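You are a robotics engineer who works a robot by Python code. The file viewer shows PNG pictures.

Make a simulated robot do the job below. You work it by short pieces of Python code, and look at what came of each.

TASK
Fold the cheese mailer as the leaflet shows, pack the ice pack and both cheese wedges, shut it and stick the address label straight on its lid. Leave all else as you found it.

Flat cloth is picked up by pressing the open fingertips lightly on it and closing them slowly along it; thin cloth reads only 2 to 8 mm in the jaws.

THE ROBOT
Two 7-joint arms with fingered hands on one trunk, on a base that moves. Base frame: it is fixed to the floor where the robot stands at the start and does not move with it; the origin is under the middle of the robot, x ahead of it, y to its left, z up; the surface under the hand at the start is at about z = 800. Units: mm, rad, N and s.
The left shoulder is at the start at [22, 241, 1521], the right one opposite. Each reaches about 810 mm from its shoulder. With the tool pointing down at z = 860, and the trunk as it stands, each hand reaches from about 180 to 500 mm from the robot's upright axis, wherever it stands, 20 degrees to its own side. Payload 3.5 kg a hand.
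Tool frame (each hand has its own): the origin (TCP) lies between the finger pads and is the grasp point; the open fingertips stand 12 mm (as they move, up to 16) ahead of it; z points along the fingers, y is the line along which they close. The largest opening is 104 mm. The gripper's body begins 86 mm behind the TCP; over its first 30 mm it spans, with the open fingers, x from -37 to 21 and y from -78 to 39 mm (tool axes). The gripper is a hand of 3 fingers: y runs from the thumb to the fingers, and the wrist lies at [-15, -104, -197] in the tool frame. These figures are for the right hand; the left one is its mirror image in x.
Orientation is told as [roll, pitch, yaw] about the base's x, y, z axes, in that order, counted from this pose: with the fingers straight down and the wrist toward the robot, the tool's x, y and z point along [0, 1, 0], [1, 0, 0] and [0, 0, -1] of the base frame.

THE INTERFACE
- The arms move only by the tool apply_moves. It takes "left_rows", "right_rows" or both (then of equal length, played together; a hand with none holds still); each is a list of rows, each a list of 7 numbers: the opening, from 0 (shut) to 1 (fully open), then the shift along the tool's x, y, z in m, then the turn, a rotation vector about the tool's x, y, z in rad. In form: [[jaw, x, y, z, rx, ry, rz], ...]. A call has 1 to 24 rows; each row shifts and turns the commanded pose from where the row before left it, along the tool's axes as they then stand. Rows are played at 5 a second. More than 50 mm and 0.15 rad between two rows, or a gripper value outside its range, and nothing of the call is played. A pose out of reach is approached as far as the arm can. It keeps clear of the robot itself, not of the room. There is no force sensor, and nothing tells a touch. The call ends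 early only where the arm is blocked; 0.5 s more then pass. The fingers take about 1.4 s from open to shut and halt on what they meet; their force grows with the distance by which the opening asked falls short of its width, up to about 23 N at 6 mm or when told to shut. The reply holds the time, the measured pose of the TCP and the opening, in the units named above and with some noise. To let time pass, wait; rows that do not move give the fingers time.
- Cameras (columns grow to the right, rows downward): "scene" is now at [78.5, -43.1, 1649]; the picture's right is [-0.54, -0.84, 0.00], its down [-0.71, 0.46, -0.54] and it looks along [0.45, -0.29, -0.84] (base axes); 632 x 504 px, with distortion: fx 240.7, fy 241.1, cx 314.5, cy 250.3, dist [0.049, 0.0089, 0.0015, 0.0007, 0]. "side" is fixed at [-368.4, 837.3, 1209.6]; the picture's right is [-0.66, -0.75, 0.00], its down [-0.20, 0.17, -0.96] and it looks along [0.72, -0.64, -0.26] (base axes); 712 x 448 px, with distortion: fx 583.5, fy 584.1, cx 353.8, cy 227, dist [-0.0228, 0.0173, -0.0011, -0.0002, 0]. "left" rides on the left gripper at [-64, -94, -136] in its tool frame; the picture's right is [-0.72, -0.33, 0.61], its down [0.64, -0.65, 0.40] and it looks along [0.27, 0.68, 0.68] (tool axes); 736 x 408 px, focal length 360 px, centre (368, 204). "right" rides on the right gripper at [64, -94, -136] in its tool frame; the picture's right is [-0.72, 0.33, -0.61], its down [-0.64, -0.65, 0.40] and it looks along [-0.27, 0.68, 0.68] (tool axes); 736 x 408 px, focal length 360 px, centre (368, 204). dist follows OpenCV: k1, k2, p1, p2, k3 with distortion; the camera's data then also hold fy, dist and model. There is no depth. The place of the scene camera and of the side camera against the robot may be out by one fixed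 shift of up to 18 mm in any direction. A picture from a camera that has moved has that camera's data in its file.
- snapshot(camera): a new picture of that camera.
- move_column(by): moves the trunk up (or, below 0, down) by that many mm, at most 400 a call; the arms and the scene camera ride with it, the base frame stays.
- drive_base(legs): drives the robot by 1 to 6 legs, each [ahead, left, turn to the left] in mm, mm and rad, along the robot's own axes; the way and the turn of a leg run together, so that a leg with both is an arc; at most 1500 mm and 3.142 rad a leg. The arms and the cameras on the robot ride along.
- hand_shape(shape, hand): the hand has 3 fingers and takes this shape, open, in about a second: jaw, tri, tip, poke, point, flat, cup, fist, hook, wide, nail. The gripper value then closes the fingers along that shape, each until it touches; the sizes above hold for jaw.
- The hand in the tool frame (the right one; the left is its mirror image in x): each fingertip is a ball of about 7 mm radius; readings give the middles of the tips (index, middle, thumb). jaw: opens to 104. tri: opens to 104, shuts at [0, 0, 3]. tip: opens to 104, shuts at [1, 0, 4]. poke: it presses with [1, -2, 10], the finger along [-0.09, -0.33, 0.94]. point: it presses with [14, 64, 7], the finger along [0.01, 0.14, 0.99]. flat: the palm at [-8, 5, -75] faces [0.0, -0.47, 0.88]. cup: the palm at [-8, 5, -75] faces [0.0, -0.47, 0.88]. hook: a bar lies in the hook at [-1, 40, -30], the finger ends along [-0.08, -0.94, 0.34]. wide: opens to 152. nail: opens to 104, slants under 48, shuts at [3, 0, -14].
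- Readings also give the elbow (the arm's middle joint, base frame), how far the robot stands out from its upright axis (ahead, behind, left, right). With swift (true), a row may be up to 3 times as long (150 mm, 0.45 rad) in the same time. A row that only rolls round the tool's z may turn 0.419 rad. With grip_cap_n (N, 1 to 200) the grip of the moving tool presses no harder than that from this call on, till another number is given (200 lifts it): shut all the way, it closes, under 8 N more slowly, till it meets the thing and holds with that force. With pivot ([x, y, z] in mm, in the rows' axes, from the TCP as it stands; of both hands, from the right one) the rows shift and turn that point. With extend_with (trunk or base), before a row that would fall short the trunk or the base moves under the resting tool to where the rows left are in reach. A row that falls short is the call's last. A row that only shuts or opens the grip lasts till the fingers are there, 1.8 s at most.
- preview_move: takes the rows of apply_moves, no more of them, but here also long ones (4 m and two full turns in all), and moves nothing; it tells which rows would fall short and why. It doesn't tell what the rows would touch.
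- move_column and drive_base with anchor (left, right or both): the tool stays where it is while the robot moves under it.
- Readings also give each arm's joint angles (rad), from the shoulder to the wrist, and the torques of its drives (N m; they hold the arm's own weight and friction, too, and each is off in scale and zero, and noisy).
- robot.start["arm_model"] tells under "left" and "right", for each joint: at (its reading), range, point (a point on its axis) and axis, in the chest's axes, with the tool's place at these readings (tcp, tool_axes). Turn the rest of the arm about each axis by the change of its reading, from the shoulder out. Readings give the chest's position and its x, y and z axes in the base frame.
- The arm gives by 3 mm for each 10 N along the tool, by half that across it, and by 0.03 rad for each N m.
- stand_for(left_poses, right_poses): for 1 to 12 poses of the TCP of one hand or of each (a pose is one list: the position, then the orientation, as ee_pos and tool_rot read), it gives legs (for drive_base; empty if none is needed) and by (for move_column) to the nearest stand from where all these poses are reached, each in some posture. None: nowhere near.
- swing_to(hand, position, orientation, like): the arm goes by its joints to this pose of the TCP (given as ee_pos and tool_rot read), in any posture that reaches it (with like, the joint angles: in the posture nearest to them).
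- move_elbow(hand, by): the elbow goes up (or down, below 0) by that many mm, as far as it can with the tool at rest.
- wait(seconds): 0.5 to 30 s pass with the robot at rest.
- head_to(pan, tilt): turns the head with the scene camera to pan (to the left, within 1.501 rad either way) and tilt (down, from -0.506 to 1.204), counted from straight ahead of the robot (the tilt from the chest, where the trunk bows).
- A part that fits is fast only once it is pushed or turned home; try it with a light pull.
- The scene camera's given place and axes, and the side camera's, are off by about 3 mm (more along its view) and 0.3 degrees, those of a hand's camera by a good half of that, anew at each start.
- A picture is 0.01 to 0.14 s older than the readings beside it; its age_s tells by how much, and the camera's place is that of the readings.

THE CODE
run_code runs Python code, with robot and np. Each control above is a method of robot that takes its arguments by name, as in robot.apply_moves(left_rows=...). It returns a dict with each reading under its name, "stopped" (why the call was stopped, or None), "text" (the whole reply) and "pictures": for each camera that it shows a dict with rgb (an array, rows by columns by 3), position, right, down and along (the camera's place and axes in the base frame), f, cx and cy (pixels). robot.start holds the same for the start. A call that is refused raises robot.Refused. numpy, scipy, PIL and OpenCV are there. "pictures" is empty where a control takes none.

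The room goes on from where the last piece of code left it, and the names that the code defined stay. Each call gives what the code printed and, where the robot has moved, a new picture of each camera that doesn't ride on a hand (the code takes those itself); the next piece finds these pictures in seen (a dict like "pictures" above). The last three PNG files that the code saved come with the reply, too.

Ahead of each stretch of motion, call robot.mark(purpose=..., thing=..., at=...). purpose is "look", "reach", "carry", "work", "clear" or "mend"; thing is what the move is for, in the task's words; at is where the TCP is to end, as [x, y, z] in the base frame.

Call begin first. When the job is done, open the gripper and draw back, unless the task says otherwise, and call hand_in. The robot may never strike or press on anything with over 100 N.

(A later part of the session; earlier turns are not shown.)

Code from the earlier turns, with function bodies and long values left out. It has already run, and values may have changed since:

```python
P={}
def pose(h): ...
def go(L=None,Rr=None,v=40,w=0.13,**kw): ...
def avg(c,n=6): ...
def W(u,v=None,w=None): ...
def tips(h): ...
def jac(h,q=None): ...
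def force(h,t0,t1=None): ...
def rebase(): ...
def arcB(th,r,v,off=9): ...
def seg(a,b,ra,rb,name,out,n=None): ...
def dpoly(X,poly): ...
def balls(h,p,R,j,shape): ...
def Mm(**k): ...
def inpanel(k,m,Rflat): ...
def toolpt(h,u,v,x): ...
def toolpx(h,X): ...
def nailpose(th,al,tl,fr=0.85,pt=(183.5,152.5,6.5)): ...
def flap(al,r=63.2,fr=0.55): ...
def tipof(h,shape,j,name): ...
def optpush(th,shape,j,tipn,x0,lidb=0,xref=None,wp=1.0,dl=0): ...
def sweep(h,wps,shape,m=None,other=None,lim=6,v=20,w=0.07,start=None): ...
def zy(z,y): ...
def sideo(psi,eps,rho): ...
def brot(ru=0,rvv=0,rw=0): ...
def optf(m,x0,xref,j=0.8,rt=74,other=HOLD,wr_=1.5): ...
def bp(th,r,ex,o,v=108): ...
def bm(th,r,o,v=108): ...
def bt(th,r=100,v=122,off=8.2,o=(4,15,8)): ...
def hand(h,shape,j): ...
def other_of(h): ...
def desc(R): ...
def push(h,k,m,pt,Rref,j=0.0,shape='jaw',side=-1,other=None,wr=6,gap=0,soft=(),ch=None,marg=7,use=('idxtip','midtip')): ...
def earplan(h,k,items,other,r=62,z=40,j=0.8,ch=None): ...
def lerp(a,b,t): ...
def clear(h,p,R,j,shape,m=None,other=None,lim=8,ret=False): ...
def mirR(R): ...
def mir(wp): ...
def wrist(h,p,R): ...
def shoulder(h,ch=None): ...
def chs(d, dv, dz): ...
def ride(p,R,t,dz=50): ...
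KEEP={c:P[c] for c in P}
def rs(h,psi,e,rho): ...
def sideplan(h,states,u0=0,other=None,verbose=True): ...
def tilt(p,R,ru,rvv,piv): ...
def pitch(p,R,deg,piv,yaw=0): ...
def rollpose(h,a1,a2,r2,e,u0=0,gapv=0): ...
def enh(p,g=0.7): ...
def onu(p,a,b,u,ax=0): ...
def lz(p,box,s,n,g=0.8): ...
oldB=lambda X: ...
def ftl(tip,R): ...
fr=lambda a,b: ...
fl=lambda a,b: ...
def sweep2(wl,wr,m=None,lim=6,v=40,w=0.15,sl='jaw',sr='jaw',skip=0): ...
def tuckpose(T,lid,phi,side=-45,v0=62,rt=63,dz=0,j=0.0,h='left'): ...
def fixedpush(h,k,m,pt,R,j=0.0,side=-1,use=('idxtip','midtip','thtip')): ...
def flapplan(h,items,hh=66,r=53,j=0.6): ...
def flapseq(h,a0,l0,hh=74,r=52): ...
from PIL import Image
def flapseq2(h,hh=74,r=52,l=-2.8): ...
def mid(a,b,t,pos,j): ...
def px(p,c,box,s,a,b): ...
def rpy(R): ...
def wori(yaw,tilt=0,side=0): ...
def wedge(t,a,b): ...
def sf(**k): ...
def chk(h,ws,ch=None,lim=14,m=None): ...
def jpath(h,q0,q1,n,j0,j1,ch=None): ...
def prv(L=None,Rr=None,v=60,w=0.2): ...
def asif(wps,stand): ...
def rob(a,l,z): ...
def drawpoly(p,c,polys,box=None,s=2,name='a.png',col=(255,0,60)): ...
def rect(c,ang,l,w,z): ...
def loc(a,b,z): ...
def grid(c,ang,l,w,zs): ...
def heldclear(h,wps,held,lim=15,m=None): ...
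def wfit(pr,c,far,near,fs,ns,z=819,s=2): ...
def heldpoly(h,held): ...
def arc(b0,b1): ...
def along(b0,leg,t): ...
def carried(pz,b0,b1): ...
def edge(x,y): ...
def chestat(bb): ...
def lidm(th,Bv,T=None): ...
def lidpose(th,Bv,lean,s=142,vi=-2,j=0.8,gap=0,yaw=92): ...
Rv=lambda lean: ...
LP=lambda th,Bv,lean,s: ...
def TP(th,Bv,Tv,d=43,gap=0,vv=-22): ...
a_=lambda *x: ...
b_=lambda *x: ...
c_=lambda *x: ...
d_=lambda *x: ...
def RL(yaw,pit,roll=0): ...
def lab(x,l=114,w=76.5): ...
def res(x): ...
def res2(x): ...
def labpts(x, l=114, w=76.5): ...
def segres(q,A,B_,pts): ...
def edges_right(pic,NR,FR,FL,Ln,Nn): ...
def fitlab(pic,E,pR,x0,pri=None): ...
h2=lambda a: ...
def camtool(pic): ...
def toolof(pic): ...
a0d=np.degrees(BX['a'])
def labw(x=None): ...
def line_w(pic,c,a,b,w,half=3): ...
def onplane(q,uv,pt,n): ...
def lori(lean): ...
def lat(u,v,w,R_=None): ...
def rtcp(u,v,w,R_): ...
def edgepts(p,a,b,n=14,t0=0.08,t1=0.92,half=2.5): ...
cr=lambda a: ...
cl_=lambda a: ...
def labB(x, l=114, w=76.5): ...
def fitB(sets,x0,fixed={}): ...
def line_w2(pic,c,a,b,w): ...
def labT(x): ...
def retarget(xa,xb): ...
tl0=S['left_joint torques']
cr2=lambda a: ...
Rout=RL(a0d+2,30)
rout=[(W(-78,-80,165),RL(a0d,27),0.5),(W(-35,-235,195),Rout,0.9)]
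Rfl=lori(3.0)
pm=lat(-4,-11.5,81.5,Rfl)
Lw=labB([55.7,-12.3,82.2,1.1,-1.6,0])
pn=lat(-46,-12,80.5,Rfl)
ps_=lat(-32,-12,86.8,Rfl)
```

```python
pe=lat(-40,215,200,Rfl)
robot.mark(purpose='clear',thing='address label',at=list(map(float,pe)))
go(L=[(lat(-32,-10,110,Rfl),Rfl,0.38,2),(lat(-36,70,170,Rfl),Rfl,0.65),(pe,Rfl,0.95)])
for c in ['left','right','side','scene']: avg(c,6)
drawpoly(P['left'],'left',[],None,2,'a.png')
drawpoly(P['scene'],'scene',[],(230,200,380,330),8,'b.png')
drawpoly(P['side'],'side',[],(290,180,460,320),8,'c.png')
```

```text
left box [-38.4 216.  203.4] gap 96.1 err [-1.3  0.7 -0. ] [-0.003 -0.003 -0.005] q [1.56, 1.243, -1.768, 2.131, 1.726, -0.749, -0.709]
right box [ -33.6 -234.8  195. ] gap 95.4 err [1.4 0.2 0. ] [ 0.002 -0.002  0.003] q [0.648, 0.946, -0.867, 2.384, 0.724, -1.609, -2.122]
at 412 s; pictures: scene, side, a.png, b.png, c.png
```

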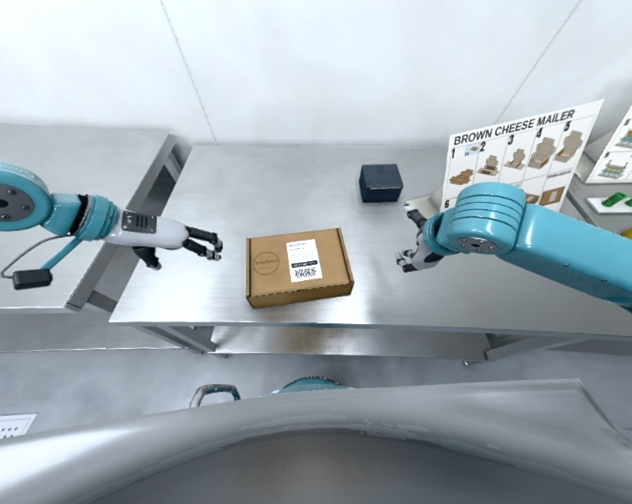

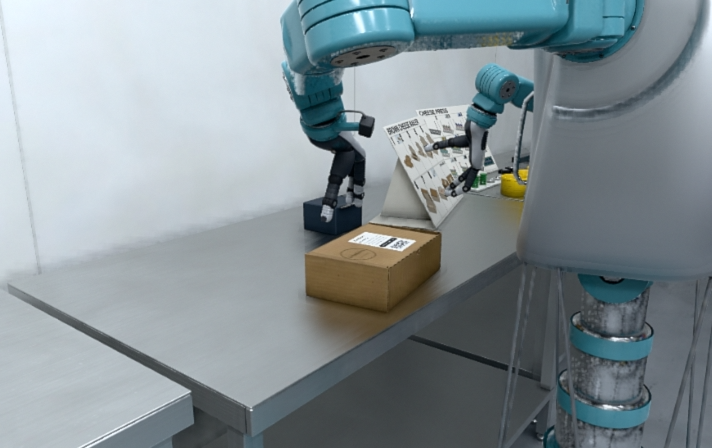

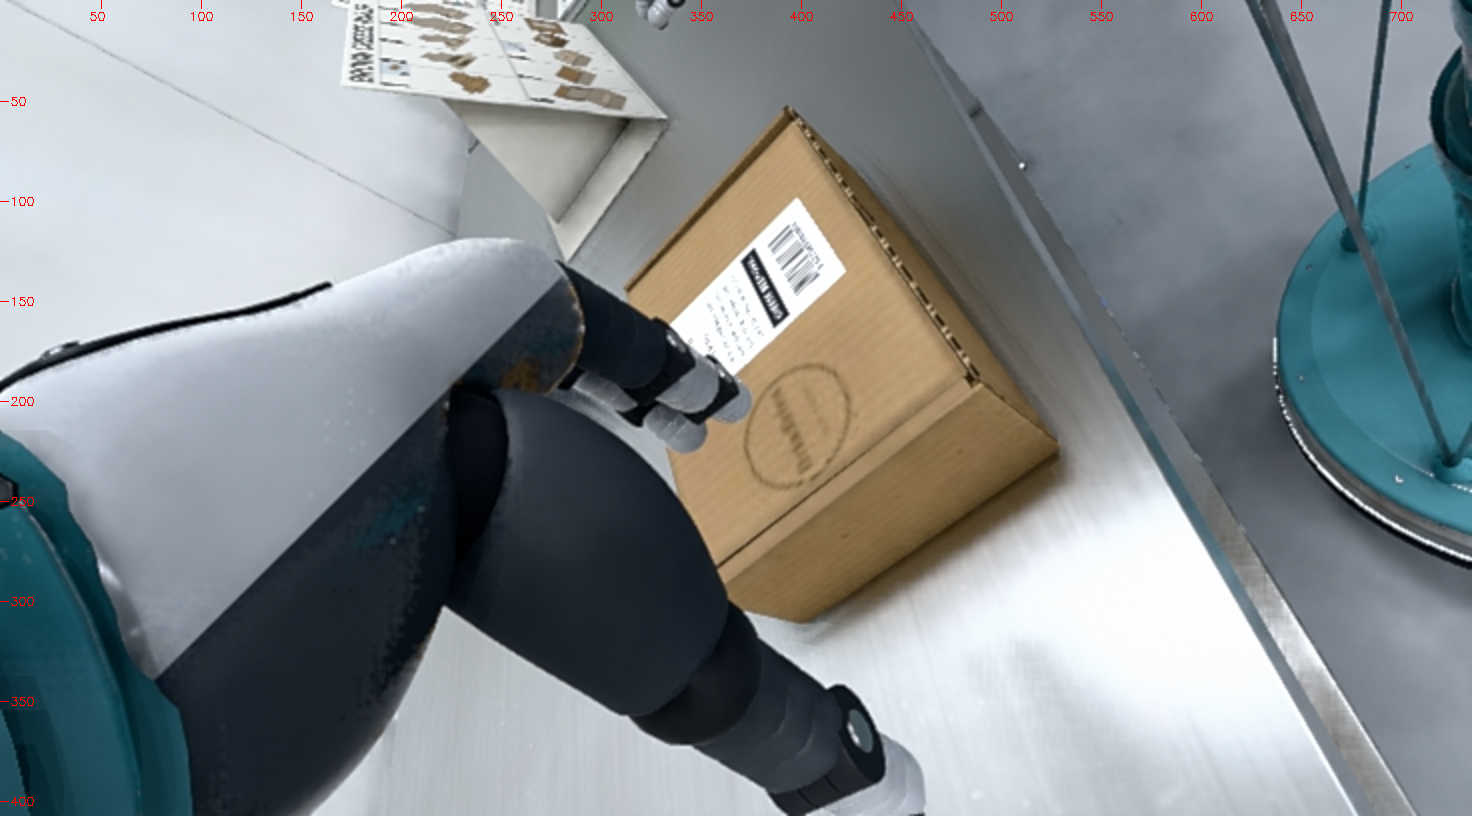

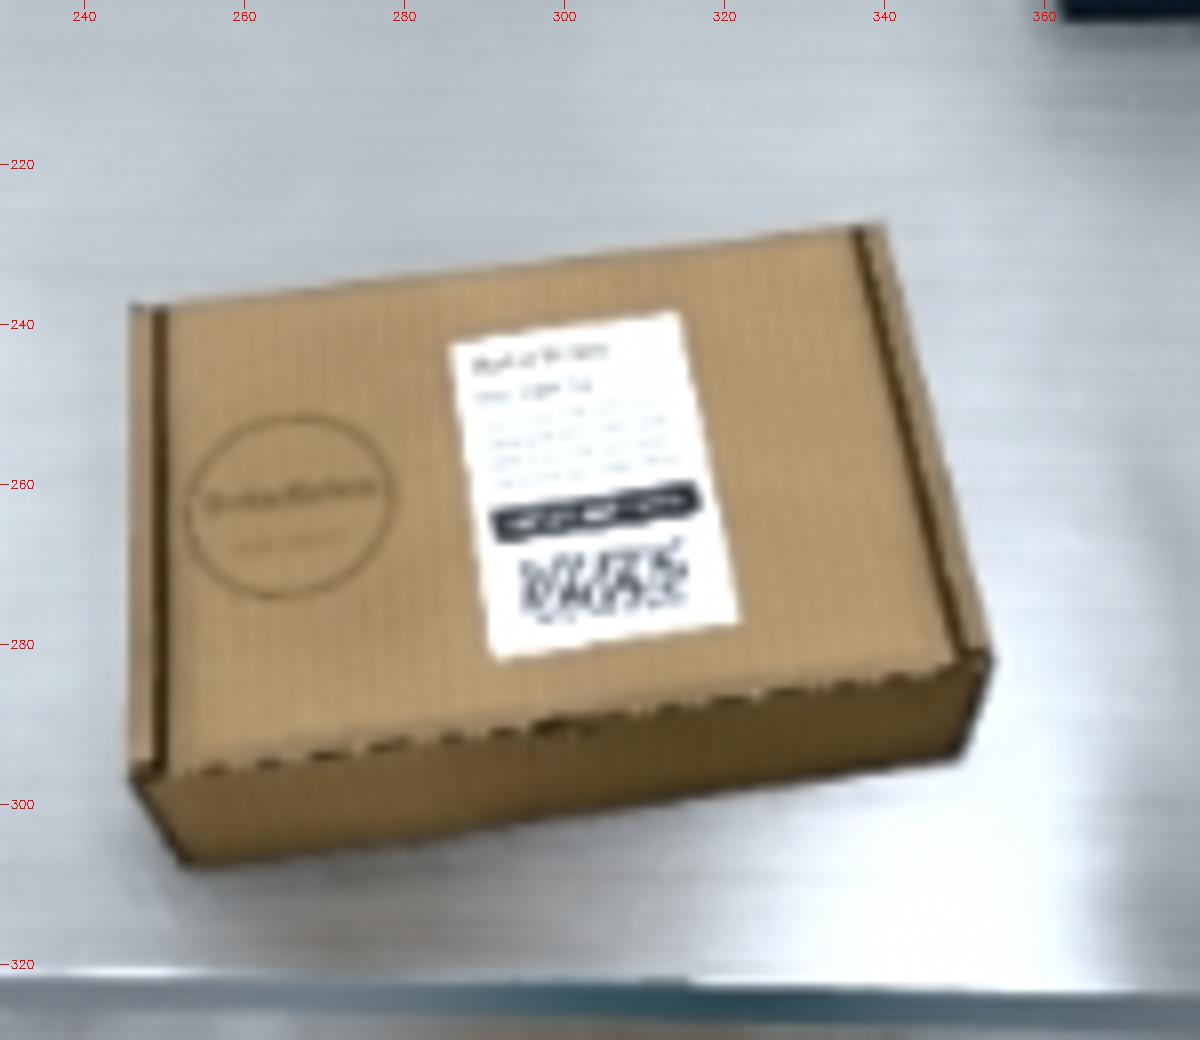

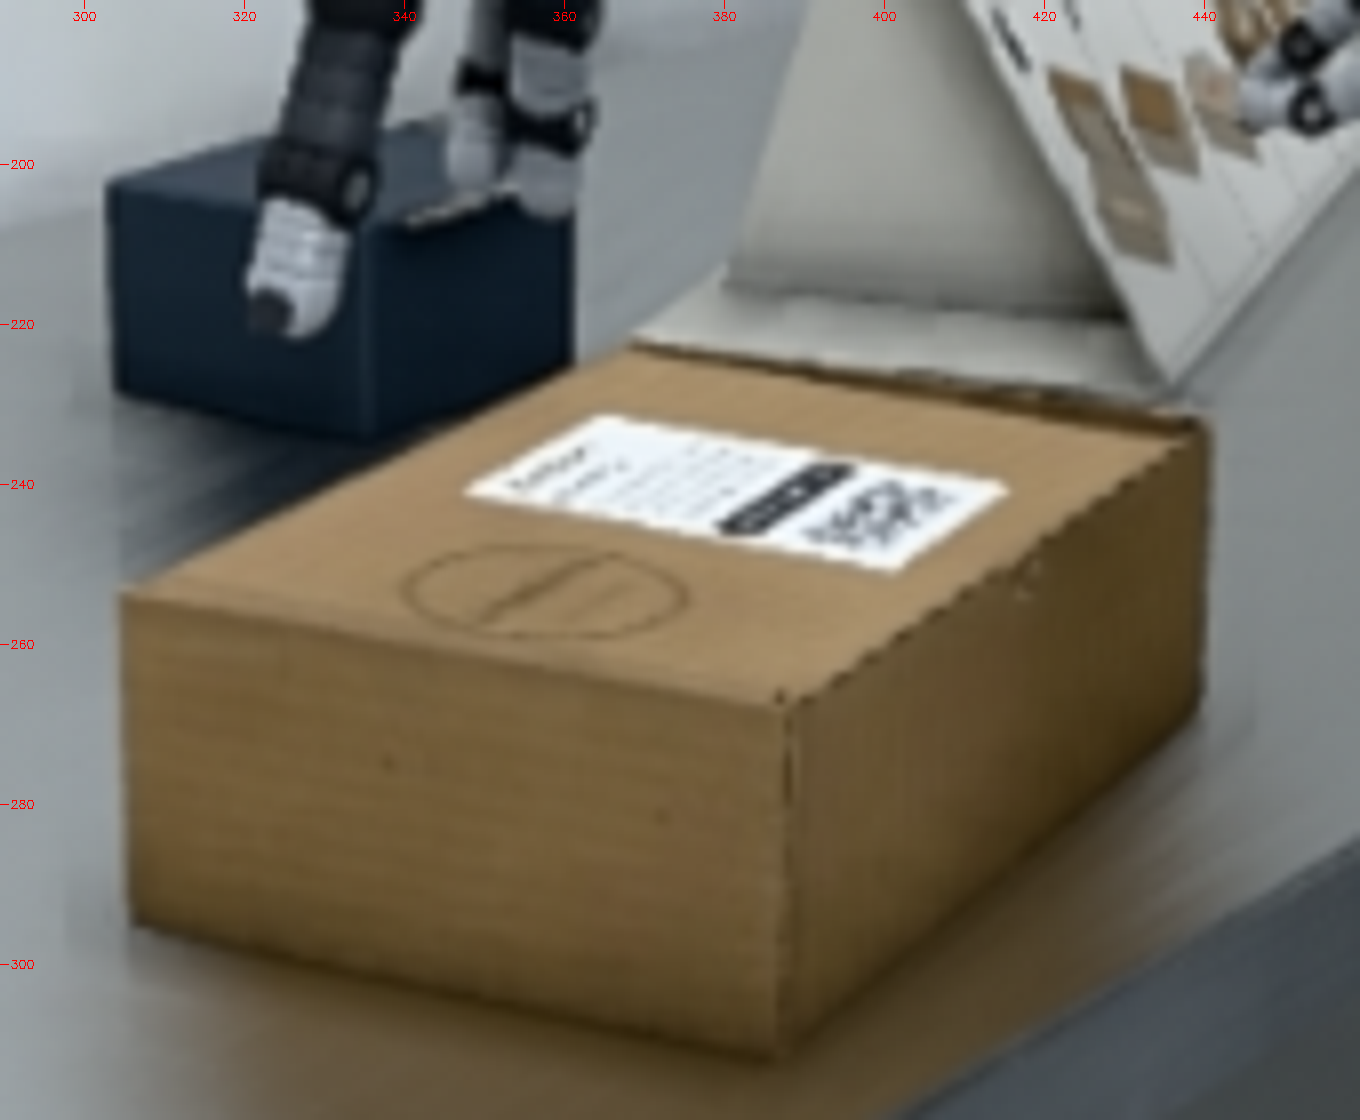

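```python
s0=robot.start['pictures']['side']['rgb'];s1=avg('side',6)['rgb']
a=np.vstack([s0[80:330,250:600],s1[80:330,250:600]])
Image.fromarray(a).resize((1050,1500),Image.BICUBIC).save('a.png')
drawpoly(P['right'],'right',[],None,2,'b.png')
print(clear('right',*pose('right'),0.9,'jaw'),clear('left',*pose('left'),0.95,'jaw'))
```

```text
{} {}
at 412 s; pictures: a.png, b.png
```

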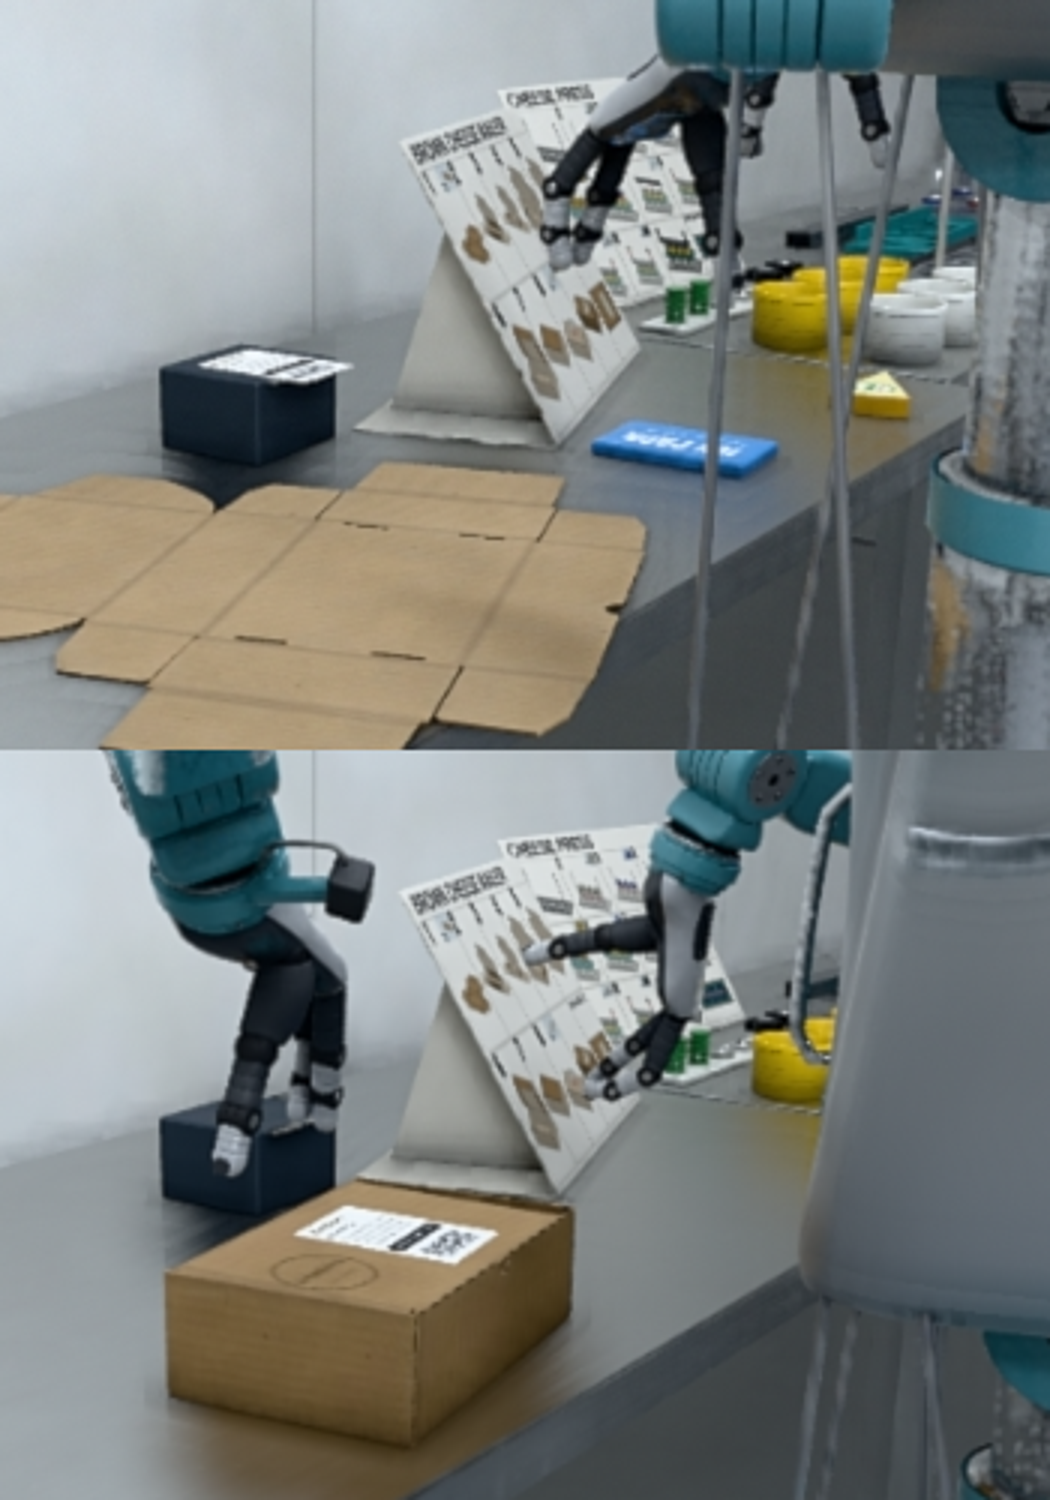

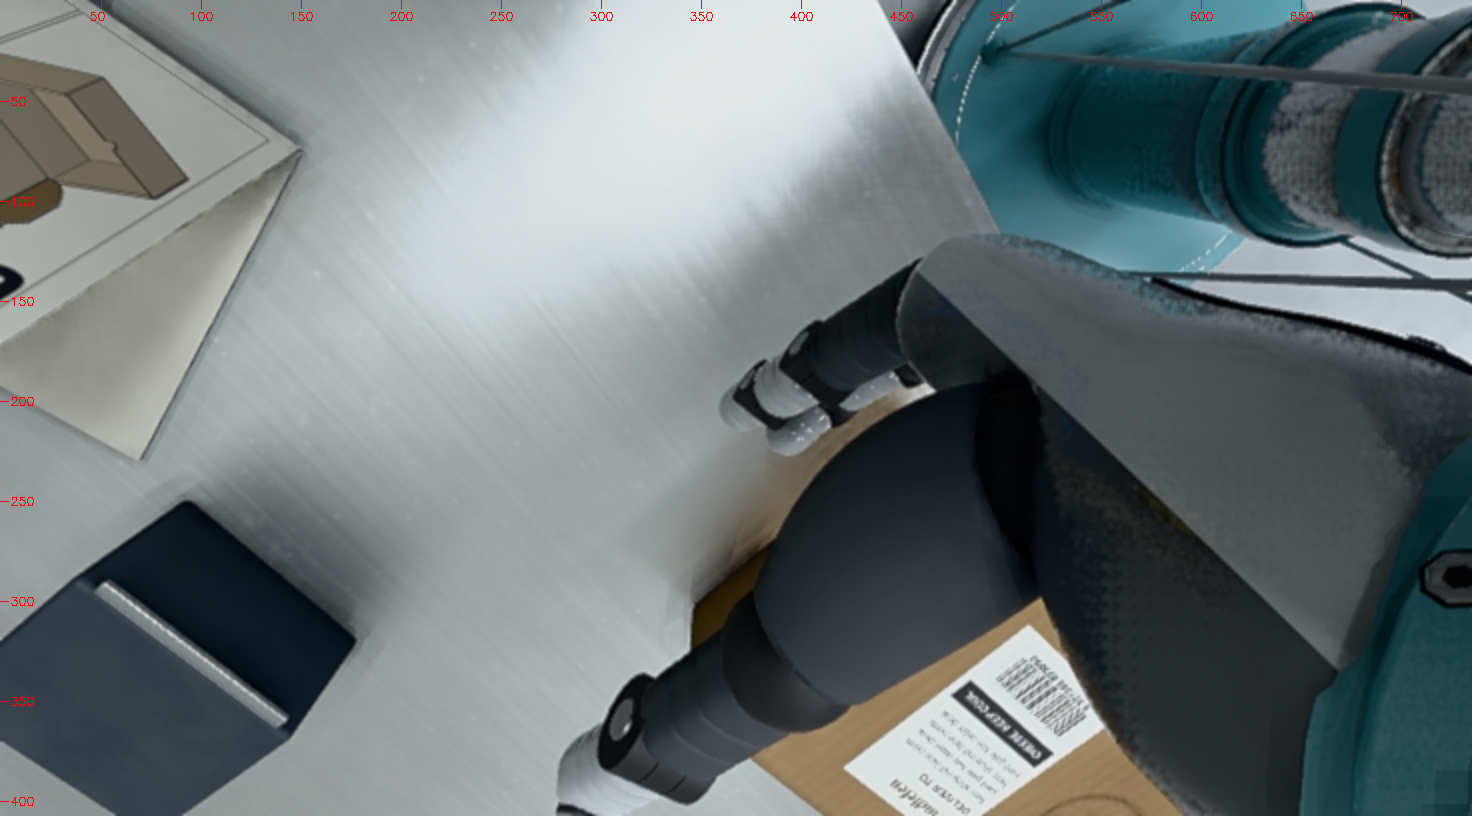

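Request:
hand_in()

```text
Handed in.
```

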